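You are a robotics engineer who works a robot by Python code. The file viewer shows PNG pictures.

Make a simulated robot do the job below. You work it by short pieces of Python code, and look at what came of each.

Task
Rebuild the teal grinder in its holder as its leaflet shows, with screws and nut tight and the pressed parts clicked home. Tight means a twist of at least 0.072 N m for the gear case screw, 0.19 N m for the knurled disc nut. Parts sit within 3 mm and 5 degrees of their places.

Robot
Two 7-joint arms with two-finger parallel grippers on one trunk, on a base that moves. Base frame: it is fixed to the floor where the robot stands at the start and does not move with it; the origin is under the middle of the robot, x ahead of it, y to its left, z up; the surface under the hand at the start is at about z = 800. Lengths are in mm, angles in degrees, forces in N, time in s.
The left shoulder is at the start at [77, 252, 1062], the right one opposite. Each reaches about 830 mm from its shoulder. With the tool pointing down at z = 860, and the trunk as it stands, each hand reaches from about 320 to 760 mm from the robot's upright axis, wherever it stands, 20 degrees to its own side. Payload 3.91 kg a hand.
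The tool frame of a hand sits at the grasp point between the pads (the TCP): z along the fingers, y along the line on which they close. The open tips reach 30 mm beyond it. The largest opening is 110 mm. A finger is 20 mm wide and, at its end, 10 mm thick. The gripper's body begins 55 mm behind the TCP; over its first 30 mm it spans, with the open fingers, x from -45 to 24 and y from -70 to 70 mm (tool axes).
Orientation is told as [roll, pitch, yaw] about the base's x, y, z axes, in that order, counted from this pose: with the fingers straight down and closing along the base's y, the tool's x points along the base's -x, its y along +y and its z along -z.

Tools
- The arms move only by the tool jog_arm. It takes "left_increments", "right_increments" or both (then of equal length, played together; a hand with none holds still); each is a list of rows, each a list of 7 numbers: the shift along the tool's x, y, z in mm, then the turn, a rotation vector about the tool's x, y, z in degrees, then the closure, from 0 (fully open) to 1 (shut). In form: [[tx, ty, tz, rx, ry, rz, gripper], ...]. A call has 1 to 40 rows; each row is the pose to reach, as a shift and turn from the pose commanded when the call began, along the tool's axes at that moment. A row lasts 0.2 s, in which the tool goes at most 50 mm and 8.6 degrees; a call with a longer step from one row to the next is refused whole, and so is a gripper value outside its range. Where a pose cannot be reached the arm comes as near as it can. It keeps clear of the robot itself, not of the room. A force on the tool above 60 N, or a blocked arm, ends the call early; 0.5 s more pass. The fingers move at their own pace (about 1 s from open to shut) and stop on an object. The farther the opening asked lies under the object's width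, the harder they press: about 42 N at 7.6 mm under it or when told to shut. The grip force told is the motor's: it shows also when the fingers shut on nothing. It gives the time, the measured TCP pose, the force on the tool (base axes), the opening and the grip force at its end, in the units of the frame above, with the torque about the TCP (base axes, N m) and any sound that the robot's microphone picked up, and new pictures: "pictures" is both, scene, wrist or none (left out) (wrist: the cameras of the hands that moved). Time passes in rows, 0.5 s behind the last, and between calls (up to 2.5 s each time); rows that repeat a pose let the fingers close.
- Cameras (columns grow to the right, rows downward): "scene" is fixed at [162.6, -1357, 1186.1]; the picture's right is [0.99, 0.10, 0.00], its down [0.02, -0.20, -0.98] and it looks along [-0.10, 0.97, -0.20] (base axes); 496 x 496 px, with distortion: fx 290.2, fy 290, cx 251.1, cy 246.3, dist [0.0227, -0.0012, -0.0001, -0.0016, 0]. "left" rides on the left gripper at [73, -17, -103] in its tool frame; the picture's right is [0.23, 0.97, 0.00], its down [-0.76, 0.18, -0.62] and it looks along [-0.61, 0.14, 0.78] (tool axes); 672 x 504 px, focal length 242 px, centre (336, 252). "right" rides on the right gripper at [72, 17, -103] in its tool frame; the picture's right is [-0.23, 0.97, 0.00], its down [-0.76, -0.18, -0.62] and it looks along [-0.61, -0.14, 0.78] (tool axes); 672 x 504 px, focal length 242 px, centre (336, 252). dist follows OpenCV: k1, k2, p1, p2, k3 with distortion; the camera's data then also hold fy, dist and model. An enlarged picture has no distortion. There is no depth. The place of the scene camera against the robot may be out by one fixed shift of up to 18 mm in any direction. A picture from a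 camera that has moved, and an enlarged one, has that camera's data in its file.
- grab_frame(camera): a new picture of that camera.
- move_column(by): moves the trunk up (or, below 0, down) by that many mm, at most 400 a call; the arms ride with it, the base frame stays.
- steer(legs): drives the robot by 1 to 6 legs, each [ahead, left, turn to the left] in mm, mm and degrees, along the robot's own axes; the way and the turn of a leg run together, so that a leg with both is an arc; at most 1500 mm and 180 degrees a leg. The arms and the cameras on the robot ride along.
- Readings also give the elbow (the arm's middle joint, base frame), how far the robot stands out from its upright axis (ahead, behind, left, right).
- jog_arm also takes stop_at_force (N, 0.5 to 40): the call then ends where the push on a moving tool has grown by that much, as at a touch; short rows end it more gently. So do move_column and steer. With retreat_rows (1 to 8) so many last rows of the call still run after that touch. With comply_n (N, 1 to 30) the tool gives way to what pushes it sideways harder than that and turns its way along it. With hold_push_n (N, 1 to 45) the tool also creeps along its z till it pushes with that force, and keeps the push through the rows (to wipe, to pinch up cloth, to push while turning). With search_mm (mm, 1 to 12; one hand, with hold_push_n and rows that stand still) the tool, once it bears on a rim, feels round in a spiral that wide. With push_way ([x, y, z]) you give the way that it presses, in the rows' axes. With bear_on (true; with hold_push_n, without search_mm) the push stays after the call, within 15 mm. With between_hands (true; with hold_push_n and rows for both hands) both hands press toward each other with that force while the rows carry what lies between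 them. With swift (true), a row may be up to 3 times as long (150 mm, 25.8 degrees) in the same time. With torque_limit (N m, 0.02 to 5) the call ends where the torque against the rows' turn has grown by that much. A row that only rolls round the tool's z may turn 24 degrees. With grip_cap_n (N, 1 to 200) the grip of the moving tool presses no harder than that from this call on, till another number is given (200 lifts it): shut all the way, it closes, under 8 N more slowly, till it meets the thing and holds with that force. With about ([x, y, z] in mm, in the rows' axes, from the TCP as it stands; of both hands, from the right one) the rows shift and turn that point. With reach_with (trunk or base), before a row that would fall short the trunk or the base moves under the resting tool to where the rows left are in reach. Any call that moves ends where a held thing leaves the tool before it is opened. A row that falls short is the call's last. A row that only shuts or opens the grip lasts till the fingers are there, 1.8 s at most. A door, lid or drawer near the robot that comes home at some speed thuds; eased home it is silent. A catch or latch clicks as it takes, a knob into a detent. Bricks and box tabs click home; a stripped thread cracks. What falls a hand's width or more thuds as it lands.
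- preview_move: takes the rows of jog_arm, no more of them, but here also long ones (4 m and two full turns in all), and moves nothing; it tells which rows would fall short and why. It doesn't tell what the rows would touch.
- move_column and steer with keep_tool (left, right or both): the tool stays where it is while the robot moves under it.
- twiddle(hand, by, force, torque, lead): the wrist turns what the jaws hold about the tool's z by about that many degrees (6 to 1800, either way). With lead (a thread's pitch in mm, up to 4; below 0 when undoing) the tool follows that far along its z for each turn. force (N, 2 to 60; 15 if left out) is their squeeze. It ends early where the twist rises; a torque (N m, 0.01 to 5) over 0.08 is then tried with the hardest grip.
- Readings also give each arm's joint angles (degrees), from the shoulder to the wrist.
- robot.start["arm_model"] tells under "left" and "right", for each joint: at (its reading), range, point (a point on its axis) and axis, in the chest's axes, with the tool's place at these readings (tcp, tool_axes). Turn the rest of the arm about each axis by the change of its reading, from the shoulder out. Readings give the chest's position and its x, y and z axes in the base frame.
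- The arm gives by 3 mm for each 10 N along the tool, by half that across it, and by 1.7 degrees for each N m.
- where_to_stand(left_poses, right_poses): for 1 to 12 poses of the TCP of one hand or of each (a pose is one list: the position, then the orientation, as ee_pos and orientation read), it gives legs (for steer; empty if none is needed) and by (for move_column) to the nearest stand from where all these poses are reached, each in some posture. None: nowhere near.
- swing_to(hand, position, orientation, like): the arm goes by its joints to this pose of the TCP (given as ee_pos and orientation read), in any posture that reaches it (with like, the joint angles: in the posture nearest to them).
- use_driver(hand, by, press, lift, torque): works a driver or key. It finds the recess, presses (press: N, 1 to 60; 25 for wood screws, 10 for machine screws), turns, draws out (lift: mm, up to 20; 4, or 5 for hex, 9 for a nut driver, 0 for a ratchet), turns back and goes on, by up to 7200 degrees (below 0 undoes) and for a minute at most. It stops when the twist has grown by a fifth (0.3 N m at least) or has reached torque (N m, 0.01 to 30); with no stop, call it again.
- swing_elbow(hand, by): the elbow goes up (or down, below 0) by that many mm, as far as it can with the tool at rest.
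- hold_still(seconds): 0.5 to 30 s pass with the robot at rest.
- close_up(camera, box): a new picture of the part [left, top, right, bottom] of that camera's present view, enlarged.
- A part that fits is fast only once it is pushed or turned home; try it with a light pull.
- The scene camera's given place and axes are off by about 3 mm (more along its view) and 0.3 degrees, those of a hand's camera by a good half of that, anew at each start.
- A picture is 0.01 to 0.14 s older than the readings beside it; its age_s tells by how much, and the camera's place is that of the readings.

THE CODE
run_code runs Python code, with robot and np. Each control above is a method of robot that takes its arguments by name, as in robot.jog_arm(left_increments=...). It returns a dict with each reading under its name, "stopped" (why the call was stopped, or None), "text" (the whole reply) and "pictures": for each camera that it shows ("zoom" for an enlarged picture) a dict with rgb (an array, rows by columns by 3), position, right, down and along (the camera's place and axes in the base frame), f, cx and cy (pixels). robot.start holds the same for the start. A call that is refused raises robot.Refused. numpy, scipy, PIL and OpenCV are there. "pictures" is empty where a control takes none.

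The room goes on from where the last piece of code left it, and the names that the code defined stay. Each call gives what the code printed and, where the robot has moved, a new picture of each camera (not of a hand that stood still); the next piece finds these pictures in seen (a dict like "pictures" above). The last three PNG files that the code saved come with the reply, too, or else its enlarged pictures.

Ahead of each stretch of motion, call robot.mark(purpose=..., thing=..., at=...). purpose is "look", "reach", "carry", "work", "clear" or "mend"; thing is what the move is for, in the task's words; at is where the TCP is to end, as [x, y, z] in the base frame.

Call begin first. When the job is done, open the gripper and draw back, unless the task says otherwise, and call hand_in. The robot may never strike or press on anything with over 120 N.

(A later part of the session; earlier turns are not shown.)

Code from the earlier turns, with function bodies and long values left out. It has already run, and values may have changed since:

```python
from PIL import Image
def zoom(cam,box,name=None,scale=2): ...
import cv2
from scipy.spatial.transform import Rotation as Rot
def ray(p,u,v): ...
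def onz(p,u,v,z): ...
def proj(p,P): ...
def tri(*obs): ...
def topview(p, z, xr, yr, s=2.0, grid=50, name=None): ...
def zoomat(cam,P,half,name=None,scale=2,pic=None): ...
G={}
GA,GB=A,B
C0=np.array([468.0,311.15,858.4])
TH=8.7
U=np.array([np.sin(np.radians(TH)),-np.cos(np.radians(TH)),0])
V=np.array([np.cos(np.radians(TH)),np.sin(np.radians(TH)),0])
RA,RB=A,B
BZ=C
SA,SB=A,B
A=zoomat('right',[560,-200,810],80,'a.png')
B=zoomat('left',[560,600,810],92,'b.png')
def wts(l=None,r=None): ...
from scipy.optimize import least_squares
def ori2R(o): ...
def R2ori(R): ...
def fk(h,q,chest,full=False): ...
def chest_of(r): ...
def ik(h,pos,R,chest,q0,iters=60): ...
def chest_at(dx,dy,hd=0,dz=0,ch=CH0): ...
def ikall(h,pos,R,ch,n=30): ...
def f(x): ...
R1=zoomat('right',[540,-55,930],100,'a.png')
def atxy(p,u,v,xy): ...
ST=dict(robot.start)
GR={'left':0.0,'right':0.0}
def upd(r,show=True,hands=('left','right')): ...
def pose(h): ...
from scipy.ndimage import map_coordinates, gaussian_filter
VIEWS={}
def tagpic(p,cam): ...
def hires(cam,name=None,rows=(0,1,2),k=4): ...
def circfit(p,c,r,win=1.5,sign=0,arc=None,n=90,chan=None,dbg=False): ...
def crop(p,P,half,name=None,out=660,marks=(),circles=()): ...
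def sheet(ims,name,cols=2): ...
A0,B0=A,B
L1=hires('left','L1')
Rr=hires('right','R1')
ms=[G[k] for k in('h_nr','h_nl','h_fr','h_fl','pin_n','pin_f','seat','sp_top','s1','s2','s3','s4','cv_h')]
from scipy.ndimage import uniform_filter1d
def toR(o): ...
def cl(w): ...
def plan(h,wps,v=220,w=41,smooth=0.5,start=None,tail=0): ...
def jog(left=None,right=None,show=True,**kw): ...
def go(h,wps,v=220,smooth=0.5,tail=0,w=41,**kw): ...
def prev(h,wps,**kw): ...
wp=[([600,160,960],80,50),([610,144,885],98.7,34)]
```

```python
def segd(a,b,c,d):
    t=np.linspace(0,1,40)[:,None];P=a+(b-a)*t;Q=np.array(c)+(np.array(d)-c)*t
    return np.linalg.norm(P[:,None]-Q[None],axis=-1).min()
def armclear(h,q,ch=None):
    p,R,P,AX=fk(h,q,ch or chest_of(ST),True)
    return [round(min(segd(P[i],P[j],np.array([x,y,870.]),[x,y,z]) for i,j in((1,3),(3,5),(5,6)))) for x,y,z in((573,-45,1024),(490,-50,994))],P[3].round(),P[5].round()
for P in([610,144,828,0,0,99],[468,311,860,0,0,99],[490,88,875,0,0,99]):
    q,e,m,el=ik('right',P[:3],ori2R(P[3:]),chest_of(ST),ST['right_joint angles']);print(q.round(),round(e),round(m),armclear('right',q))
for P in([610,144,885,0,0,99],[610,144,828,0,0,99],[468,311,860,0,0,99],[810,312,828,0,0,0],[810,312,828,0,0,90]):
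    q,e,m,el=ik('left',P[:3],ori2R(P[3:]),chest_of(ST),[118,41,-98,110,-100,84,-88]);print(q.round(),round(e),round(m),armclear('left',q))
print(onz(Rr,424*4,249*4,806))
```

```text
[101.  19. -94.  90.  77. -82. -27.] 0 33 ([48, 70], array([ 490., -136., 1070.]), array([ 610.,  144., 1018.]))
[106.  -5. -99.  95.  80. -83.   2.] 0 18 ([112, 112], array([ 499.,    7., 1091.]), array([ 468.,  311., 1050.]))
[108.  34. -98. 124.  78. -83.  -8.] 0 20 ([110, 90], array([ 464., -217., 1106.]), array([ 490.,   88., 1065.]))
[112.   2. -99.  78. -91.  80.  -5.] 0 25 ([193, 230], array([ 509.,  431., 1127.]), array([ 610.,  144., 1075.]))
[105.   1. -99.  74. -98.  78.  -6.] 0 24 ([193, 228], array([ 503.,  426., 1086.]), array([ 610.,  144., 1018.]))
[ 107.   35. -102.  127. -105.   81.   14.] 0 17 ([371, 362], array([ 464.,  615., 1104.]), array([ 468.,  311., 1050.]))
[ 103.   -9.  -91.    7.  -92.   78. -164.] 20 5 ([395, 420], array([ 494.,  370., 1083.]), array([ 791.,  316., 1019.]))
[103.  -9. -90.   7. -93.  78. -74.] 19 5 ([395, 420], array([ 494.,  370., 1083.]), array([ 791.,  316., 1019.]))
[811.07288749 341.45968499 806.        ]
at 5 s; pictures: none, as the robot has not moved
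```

```python
ch=chest_of(ST)
for tgt in([605,160,960,0,0,99],[600,200,1000,0,0,80]):
    q1,e,m,el=ik('left',tgt[:3],ori2R(tgt[3:]),ch,[118,41,-98,110,-100,84,-88]);q0=np.array(ST['left_joint angles']);print(q1.round())
    for s in np.linspace(0,1,9):
        p,R,P,AX=fk('left',q0+(q1-q0)*s,ch,True);print('  ',p.round(),R[:,2].round(2),P[3].round(),P[5].round())
for P in([632,-235,900,0,0,0],[632,-235,835,0,0,0],[554,-263,828,0,0,0],[600,-200,1050,0,0,0]):
    q,e,m,el=ik('right',P[:3],ori2R(P[3:]),chest_of(ST),ST['right_joint angles']);print(q.round(),round(e),round(m),armclear('right',q))
```

```text
[121.   5. -98.  84. -83.  84.  -4.]
   [ 524.  549. 1072.] [ 0.  0. -1.] [ 279.  734. 1294.] [ 524.  549. 1262.]
   [ 520.  619. 1053.] [ 0.06 -0.16 -0.98] [ 224.  770. 1235.] [ 508.  650. 1240.]
   [ 523.  638. 1005.] [ 0.1  -0.36 -0.93] [ 207.  783. 1155.] [ 505.  705. 1182.]
   [546. 598. 954.] [ 0.08 -0.54 -0.84] [ 233.  772. 1078.] [ 531.  700. 1113.]
   [580. 511. 923.] [-0.01 -0.65 -0.76] [ 294.  737. 1025.] [ 582.  634. 1067.]
   [606. 398. 921.] [-0.14 -0.66 -0.74] [ 373.  682. 1011.] [ 632.  523. 1061.]
   [611. 287. 935.] [-0.24 -0.54 -0.81] [ 447.  612. 1040.] [ 655.  390. 1088.]
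   [603. 204. 948.] [-0.21 -0.3  -0.93] [ 497.  534. 1102.] [ 642.  262. 1125.]
   [605. 160. 960.] [ 0.  0. -1.] [ 509.  452. 1181.] [ 605.  160. 1150.]
[126.  12. -97.  91. -80.  85. -23.]
   [ 524.  549. 1072.] [ 0.  0. -1.] [ 279.  734. 1294.] [ 524.  549. 1262.]
   [ 518.  614. 1058.] [ 0.06 -0.15 -0.99] [ 224.  769. 1241.] [ 506.  643. 1246.]
   [ 519.  631. 1019.] [ 0.1  -0.34 -0.94] [ 206.  783. 1166.] [ 501.  696. 1197.]
   [540. 596. 977.] [ 0.08 -0.51 -0.85] [ 230.  775. 1094.] [ 524.  694. 1140.]
   [572. 517. 954.] [ 0.   -0.63 -0.78] [ 289.  747. 1044.] [ 571.  637. 1102.]
   [597. 415. 957.] [-0.11 -0.64 -0.76] [ 365.  700. 1033.] [ 619.  537. 1101.]
   [603. 315. 973.] [-0.2  -0.53 -0.82] [ 439.  638. 1063.] [ 642.  416. 1129.]
   [597. 239. 988.] [-0.18 -0.3  -0.94] [ 489.  568. 1127.] [ 632.  297. 1165.]
   [ 600.  200. 1000.] [ 0.  0. -1.] [ 503.  492. 1209.] [ 600.  200. 1190.]
[102.  64. -83.  90.  84. -86.  26.] 0 29 ([199, 237], array([ 343., -341., 1116.]), array([ 632., -235., 1090.]))
[ 93.  62. -79.  87.  80. -80.  25.] 0 35 ([199, 226], array([ 346., -334., 1085.]), array([ 632., -235., 1025.]))
[ 83.  75. -75. 101.  79. -76.  26.] 0 39 ([219, 222], array([ 275., -368., 1097.]), array([ 554., -263., 1018.]))
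[ 126.   66.  -88.  100.   96. -100.   34.] 0 15 ([225, 267], array([ 334., -346., 1181.]), array([ 600., -200., 1240.]))
at 5 s; pictures: none, as the robot has not moved
```

```python
robot.mark(purpose='reach',thing='gear',at=[632,-237,895])
go('right',[([585,-130,1100],0,80),([625,-225,1060],0,60),([632,-237,895],0,44)])
print(ST['right_elbow'],ST['chest position'])
robot.mark(purpose='reach',thing='bush',at=[602,185,990])
r=upd(robot.swing_to(hand='left',position=[602,185,990],orientation=[0,0,85],like=[122,10,-97,88,-82,84,-18]));print(r['text'])
```

```text
t=8.5 stopped=None
 right [630.9, -237.8, 894.5] [0.2, 0.1, -0.2] F=[0.7, -0.3, -0.4] T=[0.0, 0.01, 0.02] w=44.0 gf=0.0 q=[105, 64, -87, 90, 86, -84, 25]
  right joints allow a turn about the tool's z of: [140.0, -190.0]
[343.1, -339.1, 1123.5] [156.6, 198.9, 1161.2]
t=14.3 stopped=None
 left [601.8, 185.2, 989.7] [-0.3, 0.2, 85.0] F=[-0.2, 0.2, 0.0] T=[0.01, 0.04, 0.0] w=110.0 gf=0.0 q=[124, 10, -95, 88, -82, 87, -17]
 right [630.9, -237.8, 894.9] [0.2, 0.1, -0.2] F=[-0.5, -0.1, 0.3] T=[-0.02, -0.02, 0.02] w=44.0 gf=0.1 q=[106, 65, -88, 90, 86, -84, 25]
time: 14.3
left_ee_pos: [601.8, 185.2, 989.7]
left_orientation: [-0.3, 0.2, 85.0]
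left_contact_force: [-0.2, 0.2, 0.0]
left_torque: [0.01, 0.04, 0.0]
left_gripper_width: 110.0
left_gripper_force: 0.0
left_joint angles: [123.6, 10.1, -94.6, 88.2, -82.4, 86.9, -17.3]
left_elbow: [505.3, 480.1, 1191.8]
right_ee_pos: [630.9, -237.8, 894.9]
right_orientation: [0.2, 0.1, -0.2]
right_contact_force: [-0.5, -0.1, 0.3]
right_torque: [-0.02, -0.02, 0.02]
right_gripper_width: 44.0
right_gripper_force: 0.1
right_joint angles: [106.5, 64.8, -88.2, 90.0, 86.3, -83.5, 25.4]
right_elbow: [343.6, -343.5, 1123.8]
trunk travel left (down, up): [-413.0, 101.0]
robot x, y, heading: [117.0, 198.5, 0.0]
stands out: [566.0, 287.0, 341.0, 605.0]
chest position: [157.4, 199.6, 1157.7]
chest axes: [[0.9011, -0.0014, -0.4336], [0.0015, 1.0, -0.0001], [0.4336, -0.0005, 0.9011]]
at 14 s; pictures: scene, right, left
```

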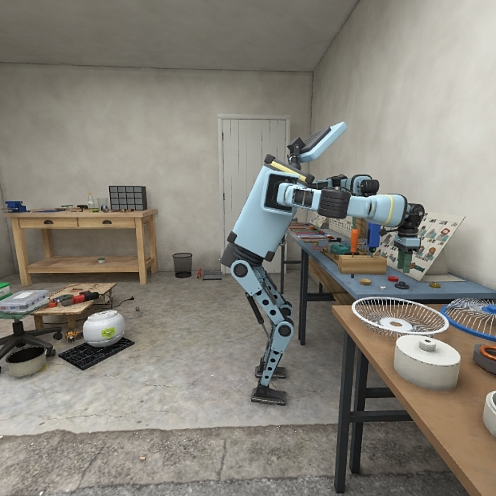

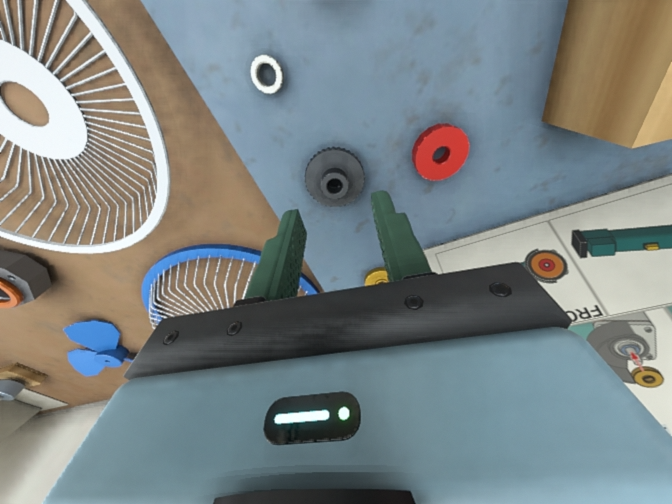

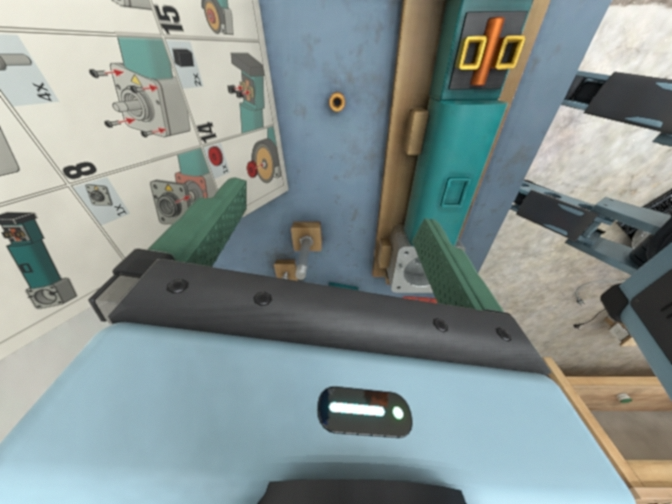

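```python
L2=hires('left','L2');R2=hires('right','R2',rows=(0,1,2))
LM={k:G[k].copy() for k in('h_nr','h_nl','h_fr','h_fl','pin_n','pin_f','seat','sp_top','s1','s2','s3','s4','cv_h')}
LM['bush']=np.array([610,144,812.]);LM['spacer']=np.array([554,-263,805.]);LM['nut']=np.array([630,-153,809.]);LM['gear']=np.array([632,-237,817.])
def fitshow(items,name,cols=4,out=330):
    ims=[];res=[]
    for p,k,r,win,kw in items:
        c,rr,e=circfit(p,LM[k] if isinstance(k,str) else k,r,win,**kw)
        half=np.linalg.norm(proj(p,c+[rr,0,0])-proj(p,c));half=max(half,np.linalg.norm(proj(p,c+[0,rr,0])-proj(p,c)))*1.9
        q=crop(p,c,half,out=out,marks=[c],circles=[(c,rr)]);cv2.putText(q['im'],'%d %s'%(len(ims),k if isinstance(k,str) else ''),(3,14),0,.5,(255,255,0),1)
        ims.append(q);res.append((p,k,c));print(len(ims)-1,k,c.round(2),round(rr,2),round(e,2))
    sheet(ims,name,cols);return res
it=[(p,k,3.2,1.6,{}) for p in(GA,GB) for k in('h_nr','h_nl','h_fr','h_fl')]+[(Rr,k,3.2,2.2,{}) for k in('h_nr','h_fr','h_fl')]+[(L1,k,3.2,2.2,{}) for k in('h_fr','h_fl')]+[(L2,k,3.2,2.5,{}) for k in('h_fr','h_fl')]
F1=fitshow(it,'a.png')
org={'chan':[-1,0,1]}
it=[(p,'bush',7.8,3,org) for p in(BZ,Rr,L1,L2)]+[(p,'spacer',9.5,3,{'sign':-1}) for p in(A0,Rr,R2)]+[(p,'nut',18,3,org) for p in(A0,R2)]+[(R2,'gear',10,3,{})]
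F2=fitshow(it,'b.png')
```

```text
0 h_nr [442.11 275.94 858.32] 3.42 0.02
1 h_nl [432.74 337.15 858.67] 3.41 0.02
2 h_fr [503.41 285.21 858.14] 3.39 0.04
3 h_fl [493.92 346.43 858.52] 3.34 0.05
4 h_nr [442.05 275.18 858.32] 2.77 0.06
5 h_nl [432.59 336.34 858.67] 2.67 0.03
6 h_fr [503.51 284.68 858.14] 2.69 0.04
7 h_fl [493.98 345.77 858.52] 2.65 0.04
8 h_nr [442.49 274.25 858.32] 3.44 0.04
9 h_fr [504.36 283.47 858.14] 3.46 0.04
10 h_fl [495.16 344.65 858.52] 3.01 0.09
11 h_fr [502.9  283.36 858.14] 3.37 0.04
12 h_fl [493.57 344.95 858.52] 3.36 0.03
13 h_fr [504.11 285.54 858.14] 1.38 0.11
14 h_fl [490.63 345.44 858.52] 2.46 0.09
0 bush [610.85 143.97 812.  ] 7.95 0.04
1 bush [611.45 141.71 812.  ] 7.87 0.08
2 bush [609.53 143.89 812.  ] 7.97 0.08
3 bush [606.47 144.78 812.  ] 7.9 0.03
4 spacer [ 556.05 -265.07  805.  ] 9.99 0.07
5 spacer [ 555.13 -268.66  805.  ] 10.13 0.09
6 spacer [ 554.54 -265.29  805.  ] 10.13 0.0
7 nut [ 632.42 -154.11  809.  ] 19.79 0.12
8 nut [ 632.21 -152.83  809.  ] 19.9 0.04
9 gear [ 631.77 -238.26  817.  ] 8.71 0.19
at 14 s; pictures: a.png, b.png
```

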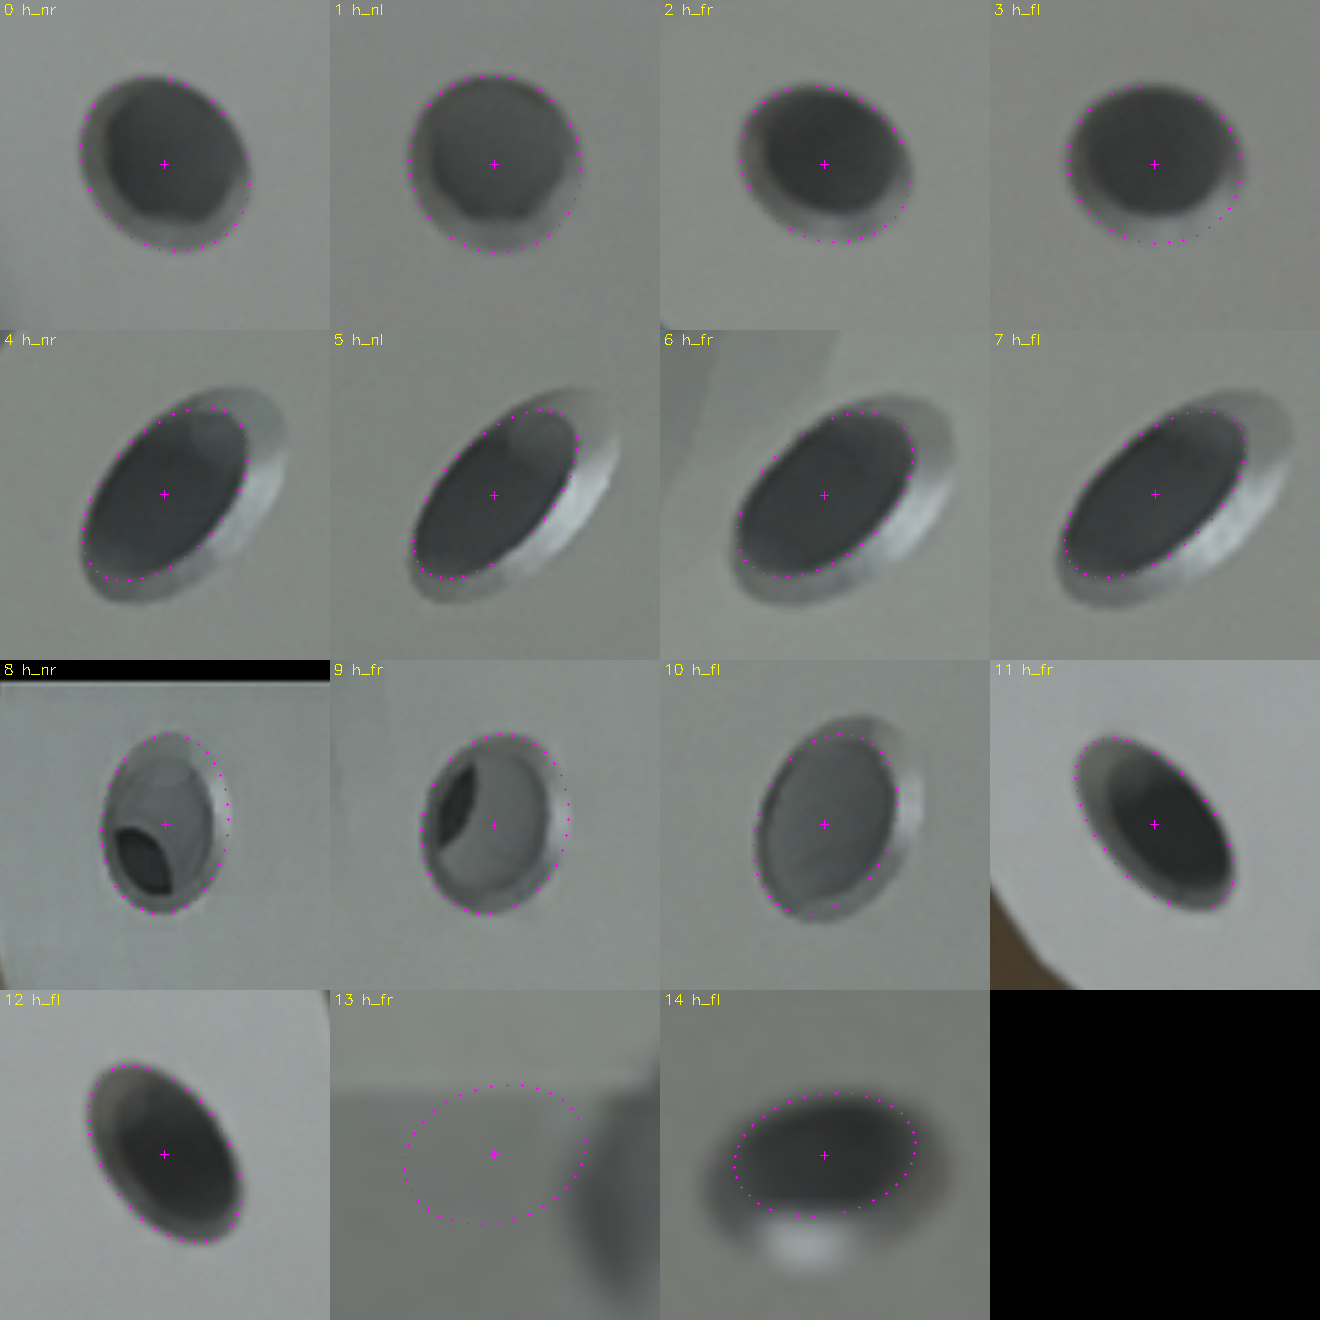

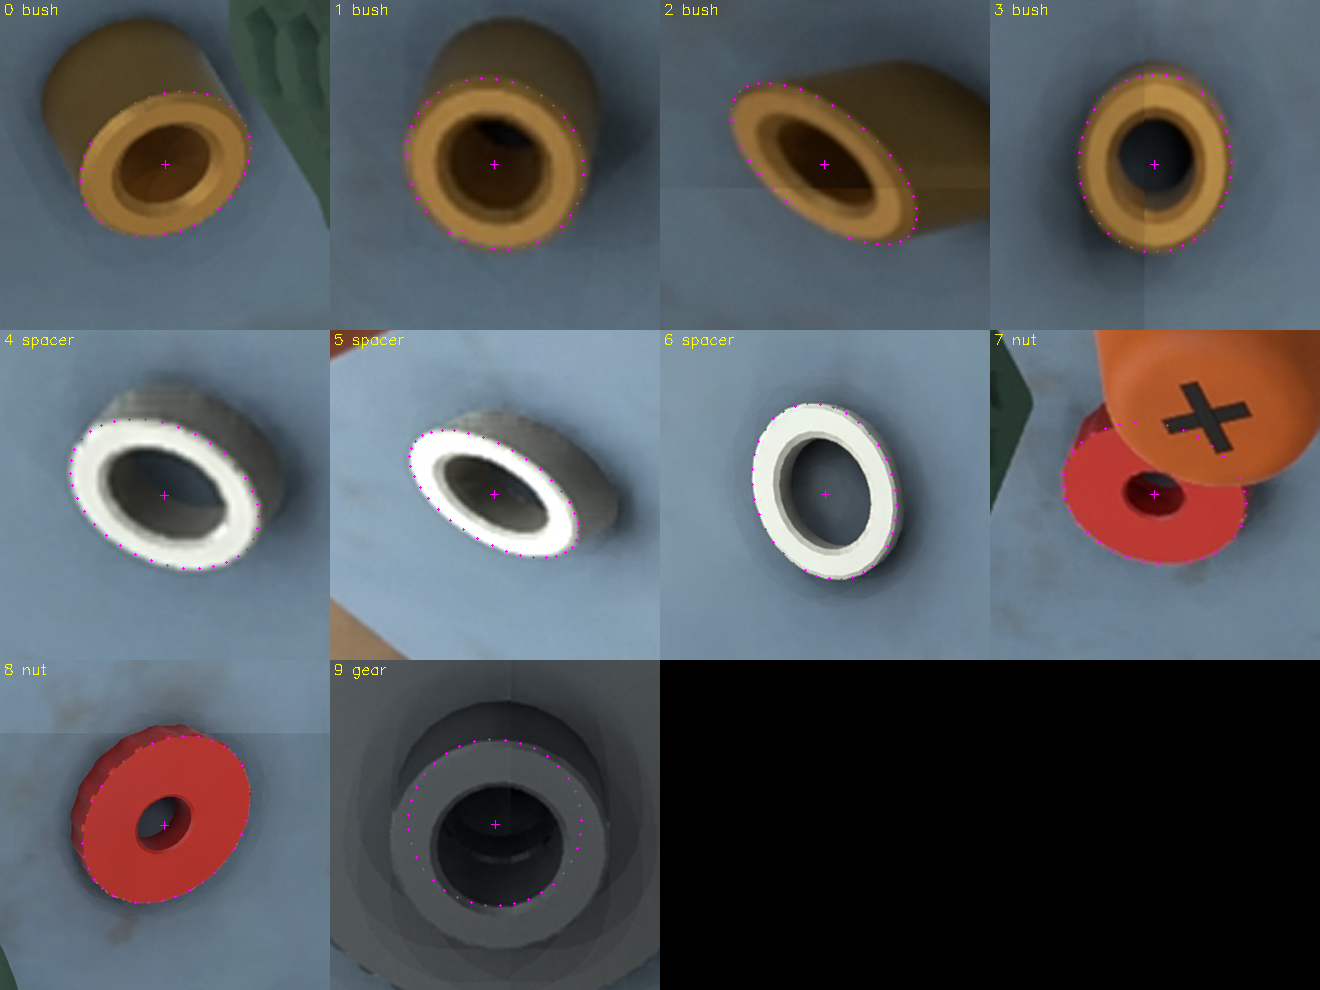

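```python
def camR(p): return np.stack([p['right'],p['down'],p['along']],1)
for n,p in(('GA',GA),('L1',L1),('L2',L2),('GB',GB),('R1',Rr),('R2',R2)):
    t,R=p['tcp'];print(n,(R.T@(p['position']-t)).round(1),Rot.from_matrix(R.T@camR(p)).as_rotvec(degrees=True).round(2))
def toolpt(p,x): return p['tcp'][0]+p['tcp'][1]@np.array(x,float)
ims=[]
for p,w in((L2,110),(Rr,110),(R2,44)):
    for s in(-1,1):
        ims.append(crop(p,toolpt(p,[0,s*w/2,25]),150,out=500,marks=[toolpt(p,[x,s*(w/2+d),30]) for x in(-10,10) for d in(0,10)]))
sheet(ims,'a.png',2)
```

```text
GA [  73.1  -16.8 -100.9] [-32.56 -25.8   73.9 ]
L1 [  72.8  -17.8 -102.2] [-32.44 -25.84  73.91]
L2 [  72.5  -16.3 -101.9] [-32.69 -25.92  73.8 ]
GB [  72.2   17.5 -103.6] [-27.47 -34.55  98.8 ]
R1 [  72.5   16.2 -103.9] [-27.4  -34.57  98.99]
R2 [  73.6   18.6 -106.3] [-27.32 -34.6   98.6 ]
at 14 s; pictures: a.png
```

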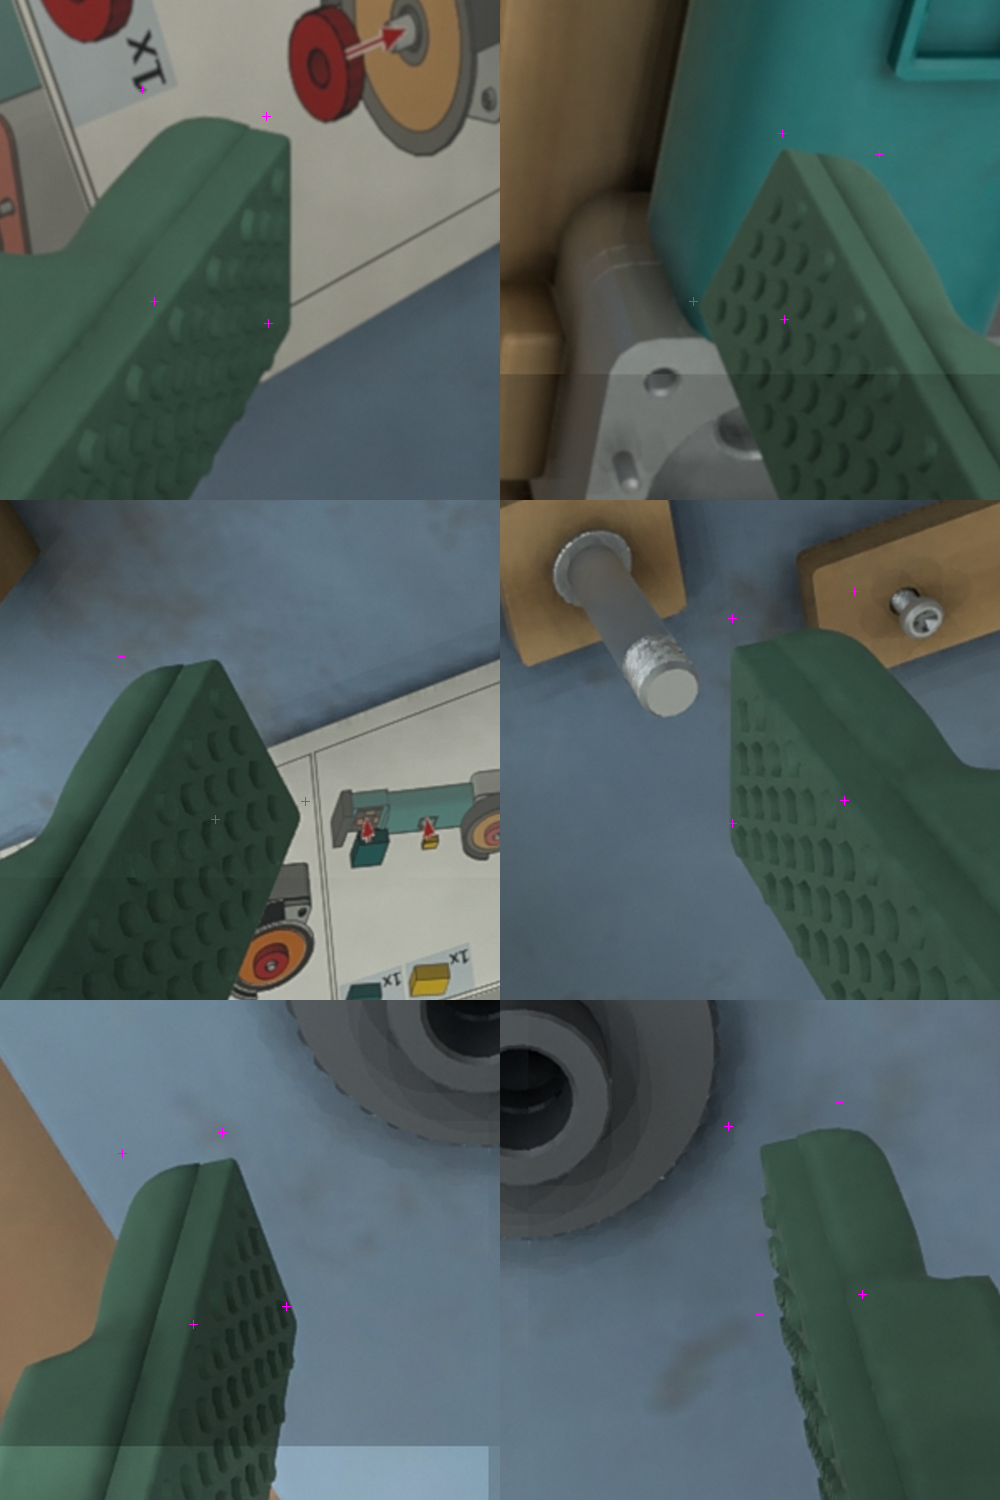

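```python
def gridim(q,step=50):
    im=q['im'];ov=im.copy()
    for x in range(0,im.shape[1],step): cv2.line(ov,(x,0),(x,im.shape[0]),(255,255,0),1)
    for y in range(0,im.shape[0],step): cv2.line(ov,(0,y),(im.shape[1],y),(255,255,0),1)
    q['im']=cv2.addWeighted(im,.85,ov,.15,0);return q
FT=[]
for p,w in((L2,110),(Rr,110),(R2,44)):
    for s in(-1,1):
        q=crop(p,toolpt(p,[-0.5,s*w/2,28]),80,out=440);q['im']=np.clip(q['im']*1.5,0,255).astype(np.uint8);FT.append(q)
sheet([FT[i] for i in(0,2,4,1,3,5)],'a.png',3)
PT=[crop(p,LM[k],30 if p in (L1,L2,Rr) else 60,out=330) for p,k in((L2,'pin_f'),(L2,'sp_top'),(L2,'s1'),(L2,'h_fl'),(L1,'pin_f'),(L1,'sp_top'),(L1,'s3'),(L1,'s4'),(Rr,'pin_f'),(Rr,'sp_top'),(Rr,'s1'),(Rr,'s2'),(Rr,'s3'),(Rr,'s4'),(Rr,'cv_h'),(L1,'cv_h'))] if 0 else None
PL=((L2,'pin_f'),(L2,'sp_top'),(L2,'s1'),(L2,'h_fl'),(L1,'pin_f'),(L1,'sp_top'),(L1,'s3'),(L1,'s4'),(Rr,'pin_f'),(Rr,'sp_top'),(Rr,'s1'),(Rr,'s2'),(Rr,'s3'),(Rr,'s4'),(Rr,'cv_h'),(L1,'cv_h'))
PT=[crop(p,LM[k],36,out=330) for p,k in PL]
sheet(PT,'b.png',4)
```

```text
at 14 s; pictures: a.png, b.png
```

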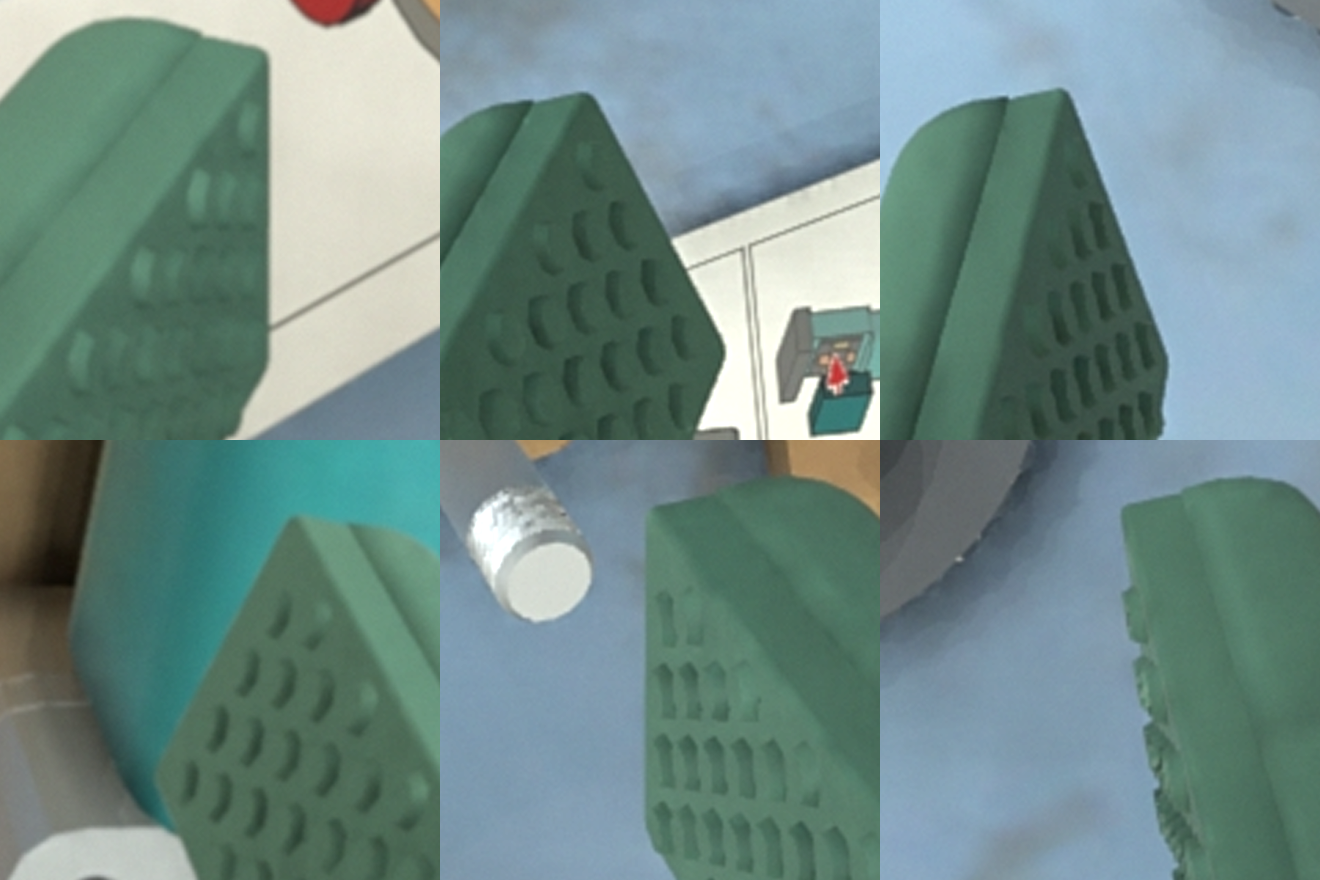

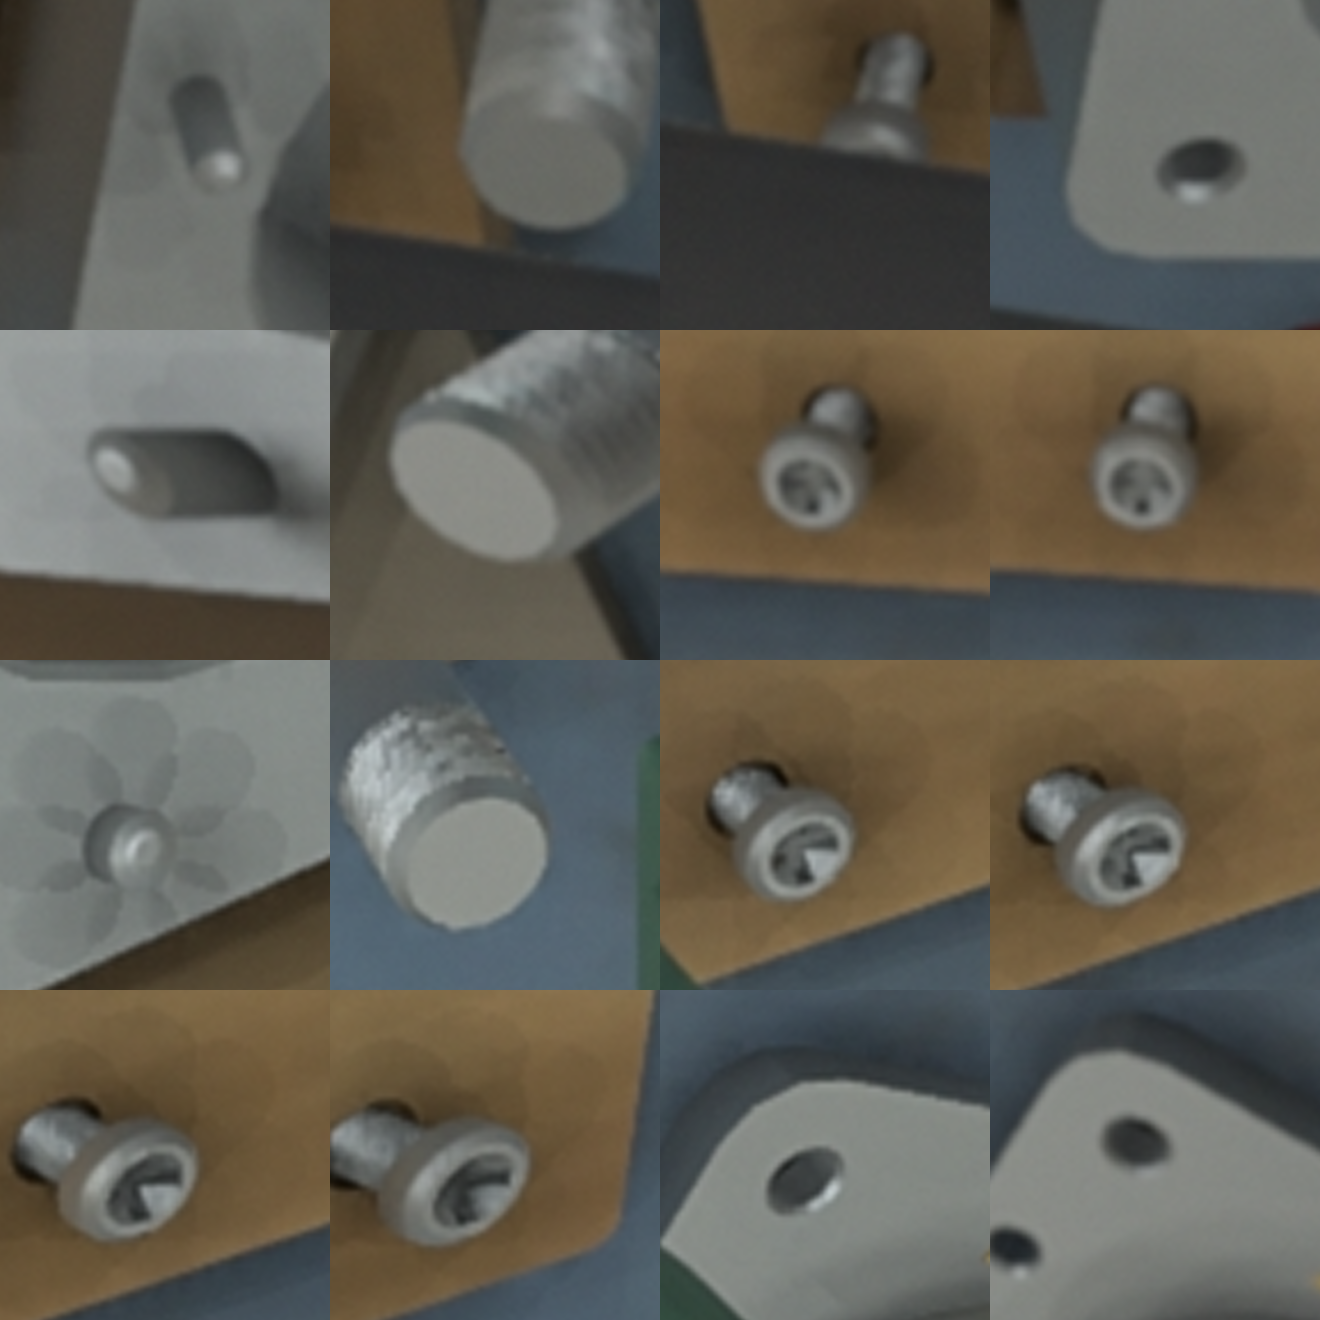

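```python
OBS=[]   # (view key, cam, tcp, landmark, xn, yn, sigma mm)
def vkey(p): return (p['cam'],)+tuple(np.round(p['tcp'][0],1))
def addobs(p,k,u,v,sig=0.2): OBS.append((vkey(p),p['cam'],p['tcp'],k,(u-p['cx'])/p['f'],(v-p['cy'])/p['f'],sig))
def addc(p,k,c,sig=0.1): addobs(p,k,*proj(p,c),sig)
for i in(0,1,2,3,8,9,11,12): addc(*F1[i])
for k,q in(('h_nr',(476,372)),('h_nl',(1110,123)),('h_fr',(407,895)),('h_fl',(962,702)),('pin_n',(724,260)),('pin_f',(609,889))): addobs(GB,k,*q)
addobs(GA,'pin_n',534,249);addobs(GA,'pin_f',566,877);addobs(GA,'seat',700,484,.3);addobs(GB,'seat',586,514,.4)
for i in range(9): addc(*F2[i],0.15)
for k,a,b in(('sp_top',(249,657),(537,690)),('s1',(605,604),(650,576)),('s2',(774,613),(847,521)),('s3',(941,623),(1053,463)),('s4',(1107,633),(1269,403)),('cv_h',(779,742),(766,681))):
    addobs(SA,k,*a,.35);addobs(SB,k,*b,.3)
cl_=[(223,167),(546,173),None,(1201,170),(113,466),(474,490),(812,489),(1140,487),(142,846),(477,863),(803,854),(1135,857),(144,1190),(476,1191),(806,1181),(1136,1142)]
for (p,k),q,c in zip(PL,PT,cl_):
    if c: addobs(q,k,c[0]%330,c[1]%330,.2)
FOBS=[]
for q,w,s,cs in((FT[0],110,-1,[(269,50),(269,366)]),(FT[1],110,1,[(294,515-440),(155,780-440)]),(FT[2],110.2,-1,[(591-440,91),(727-440,354)]),(FT[3],110.2,1,[(647-440,508-440),(645-440,835-440)]),(FT[4],44,-1,[(1068-880,87),(1169-880,366)]),(FT[5],44,1,[(1121-880,507-440),None])):
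    for sx,c in zip((1,-1),cs):
        if c: FOBS.append((q['cam'],w,s,sx,(c[0]-q['cx'])/q['f'],(c[1]-q['cy'])/q['f']))
NOM={'left':(np.array([72.9,-17,-102.3]),Rot.from_rotvec([-32.56,-25.85,73.87],degrees=True).as_matrix()),'right':(np.array([72.4,17.2,-103.6]),Rot.from_rotvec([-27.40,-34.57,98.8],degrees=True).as_matrix())}
EXT={h:NOM[h] for h in NOM};VC={}
def rv(x): return Rot.from_rotvec(np.radians(x)).as_matrix()
def bundle(verbose=True,sp=0.35,sr=0.08):
    global FING
    vs=sorted({o[0] for o in OBS});ls=sorted({o[3] for o in OBS});vi={v:i for i,v in enumerate(vs)};li={l:i for i,l in enumerate(ls)}
    tc={o[0]:o[2] for o in OBS}
    x0=np.r_[np.zeros(12),[9.5,0,0],np.zeros(6*len(vs)),np.concatenate([LM[l] for l in ls])]
    def un(x):
        E={h:(NOM[h][0]+x[6*i:6*i+3],rv(x[6*i+3:6*i+6])@NOM[h][1]) for i,h in enumerate(('left','right'))}
        return E,x[12:15],x[15:15+6*len(vs)].reshape(-1,6),x[15+6*len(vs):].reshape(-1,3)
    def f(x,split=False):
        E,fg,D,L=un(x);cams={}
        for v in vs:
            t,R=tc[v];d=D[vi[v]];R=rv(d[3:])@R;t=t+d[:3];cams[v]=(t+R@E[v[0]][0],R@E[v[0]][1])
        r=[]
        for v,h,_,k,xn,yn,sg in OBS:
            P=cams[v][1].T@(L[li[k]]-cams[v][0]);r+=[(P[0]-xn*P[2])/sg,(P[1]-yn*P[2])/sg]
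        r2=[]
        for h,w,s,sx,xn,yn in FOBS:
            P=E[h][1].T@(np.array([sx*fg[0],s*(w/2+fg[1]),30+fg[2]])-E[h][0]);r2+=[(P[0]-xn*P[2])/.15,(P[1]-yn*P[2])/.15]
        pr=np.r_[x[0:3]/1.8,x[3:6]/.2,x[6:9]/1.8,x[9:12]/.2,fg[1]/.7,fg[2]/.7,(D[:,:3]/sp).ravel(),(D[:,3:]/sr).ravel()]
        H=[L[li[k]] for k in('h_nr','h_nl','h_fl','h_fr')]
        st=np.r_[[(np.linalg.norm(H[i]-H[i-1])-62)/.05 for i in range(4)],[(H[i][2]-H[0][2])/.05 for i in(1,2,3)],(np.linalg.norm(H[0]-H[2])-np.linalg.norm(H[1]-H[3]))/.05]
        if split: return np.array(r),np.array(r2)
        return np.r_[r,r2,pr,st]
    s=least_squares(f,x0,loss='soft_l1',f_scale=2)
    E,FING,D,L=un(s.x);EXT.update(E)
    for l in ls: LM[l]=L[li[l]].copy()
    for v in vs: VC[v]=D[vi[v]].copy()
    r,r2=f(s.x,True)
    if verbose:
        sd=np.sqrt(np.diag(np.linalg.inv(s.jac.T@s.jac)))
        print('ext',s.x[:12].round(2),'sd',sd[:12].round(2),'fing',FING.round(2),'rms',r.std().round(2),r2.std().round(2))
        for v in vs: print(' ',[v[0]]+[float(a) for a in v[1:]],VC[v].round(2))
        print({l:LM[l].round(2).tolist() for l in ls})
        print('bad',[(o[0][0],o[3],r[2*i:2*i+2].round(1).tolist()) for i,o in enumerate(OBS) if np.abs(r[2*i:2*i+2]).max()>2.5])
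def fix(p):
    t,R=p['tcp'];d=VC.get(vkey(p),np.zeros(6));R=rv(d[3:])@R;t=t+d[:3];e=EXT[p['cam']]
    p['position']=t+R@e[0];M=R@e[1];p['right'],p['down'],p['along']=M[:,0],M[:,1],M[:,2];return p
bundle()
```

```text
ext [ 1.74 -0.55 -2.13  0.13 -0.02  0.    2.78 -0.49 -0.17 -0.08 -0.08  0.03] sd [0.34 0.24 0.72 0.07 0.1  0.06 0.34 0.22 0.73 0.07 0.09 0.06] fing [9.74 0.6  0.31] rms 0.51 0.8
  ['left', 407.7, 351.6, 1072.2] [-0.59 -0.1  -0.36  0.01  0.09 -0.05]
  ['left', 522.4, 549.8, 1071.5] [ 0.01 -0.05 -0.08  0.02 -0.   -0.06]
  ['left', 601.8, 185.2, 989.7] [0.11 0.55 0.38 0.1  0.01 0.  ]
  ['right', 430.8, 21.7, 1091.6] [ 0.41  0.06  0.41  0.01 -0.08 -0.07]
  ['right', 547.0, 220.4, 1092.4] [-0.13 -0.45 -0.37  0.02  0.04 -0.02]
  ['right', 630.9, -237.8, 894.9] [ 0.1   0.03  0.04  0.01 -0.01 -0.01]
{'bush': [608.5, 142.87, 813.88], 'cv_h': [711.62, 446.25, 806.46], 'h_fl': [492.27, 344.72, 860.68], 'h_fr': [501.53, 283.41, 860.69], 'h_nl': [430.96, 335.45, 860.68], 'h_nr': [440.23, 274.14, 860.69], 'nut': [630.3, -155.2, 809.65], 'pin_f': [502.91, 302.51, 868.86], 'pin_n': [433.01, 292.11, 868.77], 's1': [656.26, 388.59, 824.51], 's2': [650.49, 428.38, 824.28], 's3': [644.71, 468.05, 824.12], 's4': [638.55, 507.44, 824.5], 'seat': [465.98, 309.52, 836.67], 'sp_top': [627.39, 313.59, 890.09], 'spacer': [553.37, -265.52, 806.22]}
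bad []
at 14 s; pictures: none, as the robot has not moved
```

```python
def frame():
    global C0,TH,U,V
    H=[LM[k] for k in('h_nr','h_nl','h_fl','h_fr')];C0=np.mean(H,0)
    d=(H[2]-H[1]+H[3]-H[0]);e=(H[1]-H[0]+H[2]-H[3]);TH=(np.degrees(np.arctan2(d[1],d[0]))+np.degrees(np.arctan2(-e[0],e[1])))/2
    U=np.array([np.sin(np.radians(TH)),-np.cos(np.radians(TH)),0]);V=np.array([np.cos(np.radians(TH)),np.sin(np.radians(TH)),0]);print(C0.round(2),round(TH,2))
def gp(u,v,z): return np.r_[(C0+u*U+v*V)[:2],z]
frame()
for p in(GA,GB,RA,RB,SA,SB,BZ,R1,A0,B0,L1,L2,Rr,R2): fix(p)
cs=[(gp(0,0,836.7),9.2),(gp(0,0,830.7),8.1),(gp(0,0,860.7),28.5)]
sheet([crop(GB,gp(0,0,836),300,circles=cs),crop(L1,gp(5,0,836),130,circles=cs),crop(GA,gp(5,0,836),330,circles=cs,marks=[gp(16,0,841),gp(27,0,841)]),crop(Rr,gp(5,0,836),150,circles=cs,marks=[gp(16,0,841),gp(27,0,841)])],'a.png')
```

```text
[466.25 309.43 860.69] 8.6
at 14 s; pictures: a.png
```

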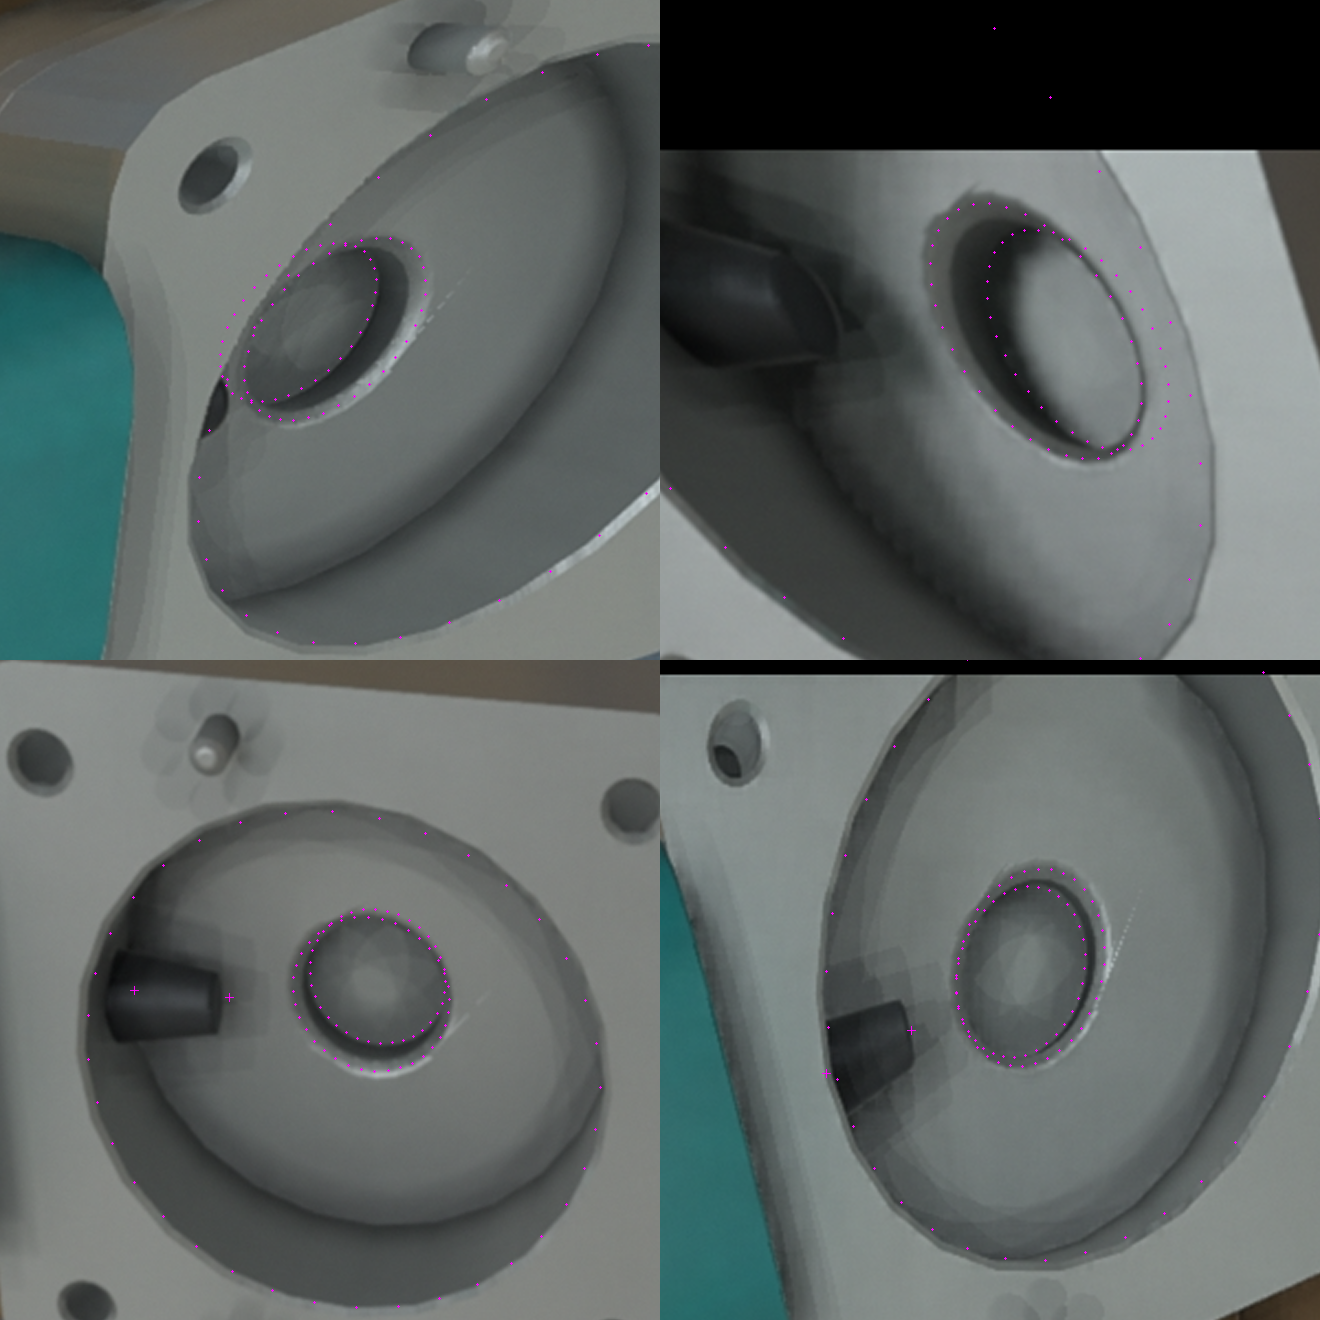

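```python
def toolview(p,x0,yr,zr,s=10,name=None):
    Y=yr[0]+(np.arange(int((yr[1]-yr[0])*s))+.5)/s;Zz=zr[0]+(np.arange(int((zr[1]-zr[0])*s))+.5)/s
    YY,ZZ=np.meshgrid(Y,Zz);e=EXT[p['cam']]
    P=(np.stack([np.full_like(YY,x0),YY,ZZ],-1)-e[0])@e[1]
    u=(p['cx']+p['f']*P[...,0]/P[...,2]-.5).astype(np.float32);v=(p['cy']+p['f']*P[...,1]/P[...,2]-.5).astype(np.float32)
    im=cv2.remap(p['rgb'],u,v,cv2.INTER_CUBIC);ov=im.copy()
    for y in np.arange(np.ceil(yr[0]/5)*5,yr[1],5):
        c=int((y-yr[0])*s);cv2.line(ov,(c,0),(c,im.shape[0]),(255,255,0),1);[cv2.putText(m,'%g'%y,(c+2,12),0,.4,(255,255,0),1) for m in(im,ov)]
    for z in np.arange(np.ceil(zr[0]/5)*5,zr[1],5):
        c=int((z-zr[0])*s);cv2.line(ov,(0,c),(im.shape[1],c),(255,255,0),1);[cv2.putText(m,'%g'%z,(2,c-2),0,.4,(255,255,0),1) for m in(im,ov)]
    im=cv2.addWeighted(im,.7,ov,.3,0)
    if name: Image.fromarray(im).save(name)
    return im
toolview(R2,10,(-55,55),(-35,40),11,'a.png');
```

```text
at 14 s; pictures: a.png
```

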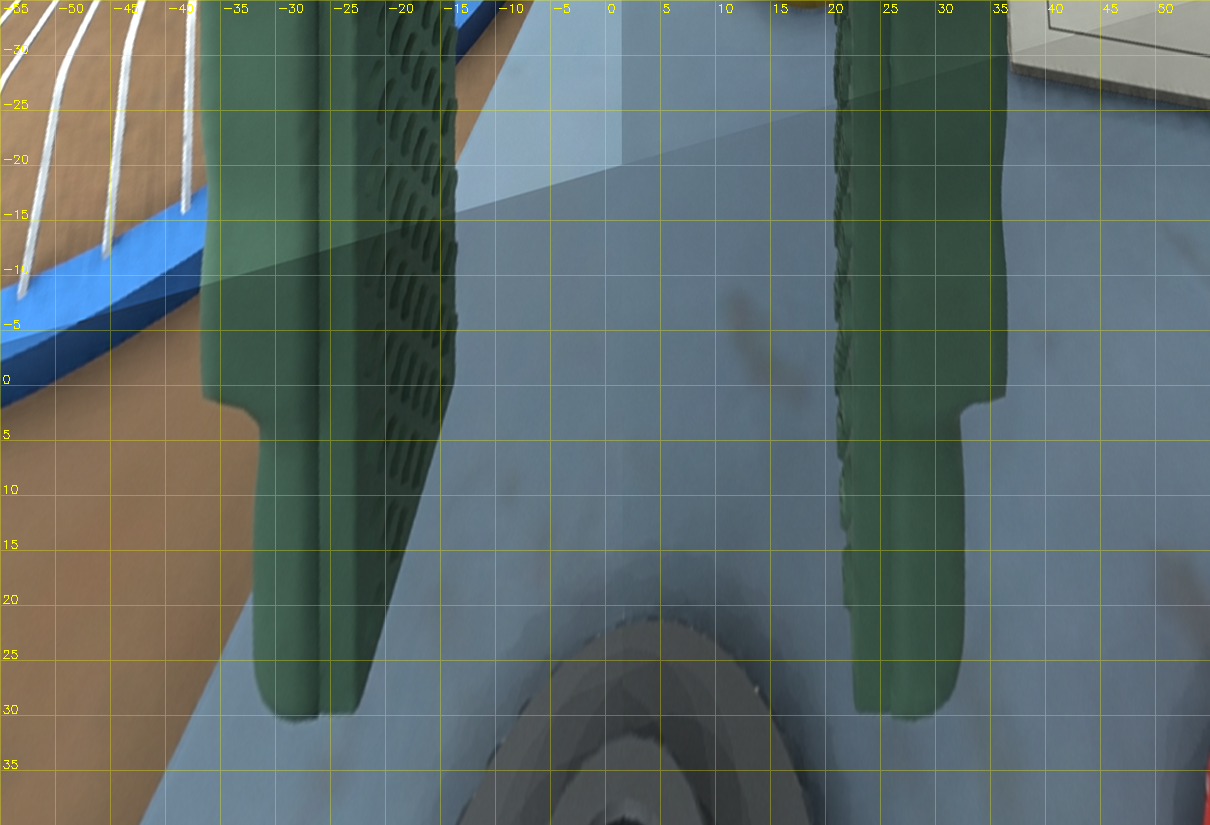

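```python
def grip(h,w,n=1,**kw):
    rows=[[0,0,0,0,0,0,cl(w)]]*n
    return jog(**{h:rows},**kw)
b=LM['bush'];YB=TH+90
robot.mark(purpose='reach',thing='bush',at=[b[0],b[1],837.5])
go('left',[([b[0],b[1],880],YB,30),([b[0],b[1],837.5],YB,30,100)])
L3=fix(hires('left','L3',rows=(0,1)))
c,r_,e=circfit(L3,LM['bush'],7.9,2,chan=[-1,0,1]);print(c,r_,e, pose('left')[1].T@(c-pose('left')[0]))
sheet([crop(L3,c,250,circles=[(c,r_)])],'a.png',1)
```

```text
t=16.7 stopped=None
 left [607.5, 143.7, 837.1] [0.2, -0.3, 98.4] F=[-0.9, -0.5, 0.6] T=[-0.01, -0.01, 0.04] w=29.7 gf=0.1 q=[109, 0, -104, 74, -92, 75, -6]
  left joints allow a turn about the tool's z of: [160.0, -180.0]
[608.19095473 143.01569324 813.87673312] 7.918443120816645 0.03480689350064682 [ 0.89948802 -0.66462224 23.21669695]
at 17 s; pictures: scene, left, a.png
```

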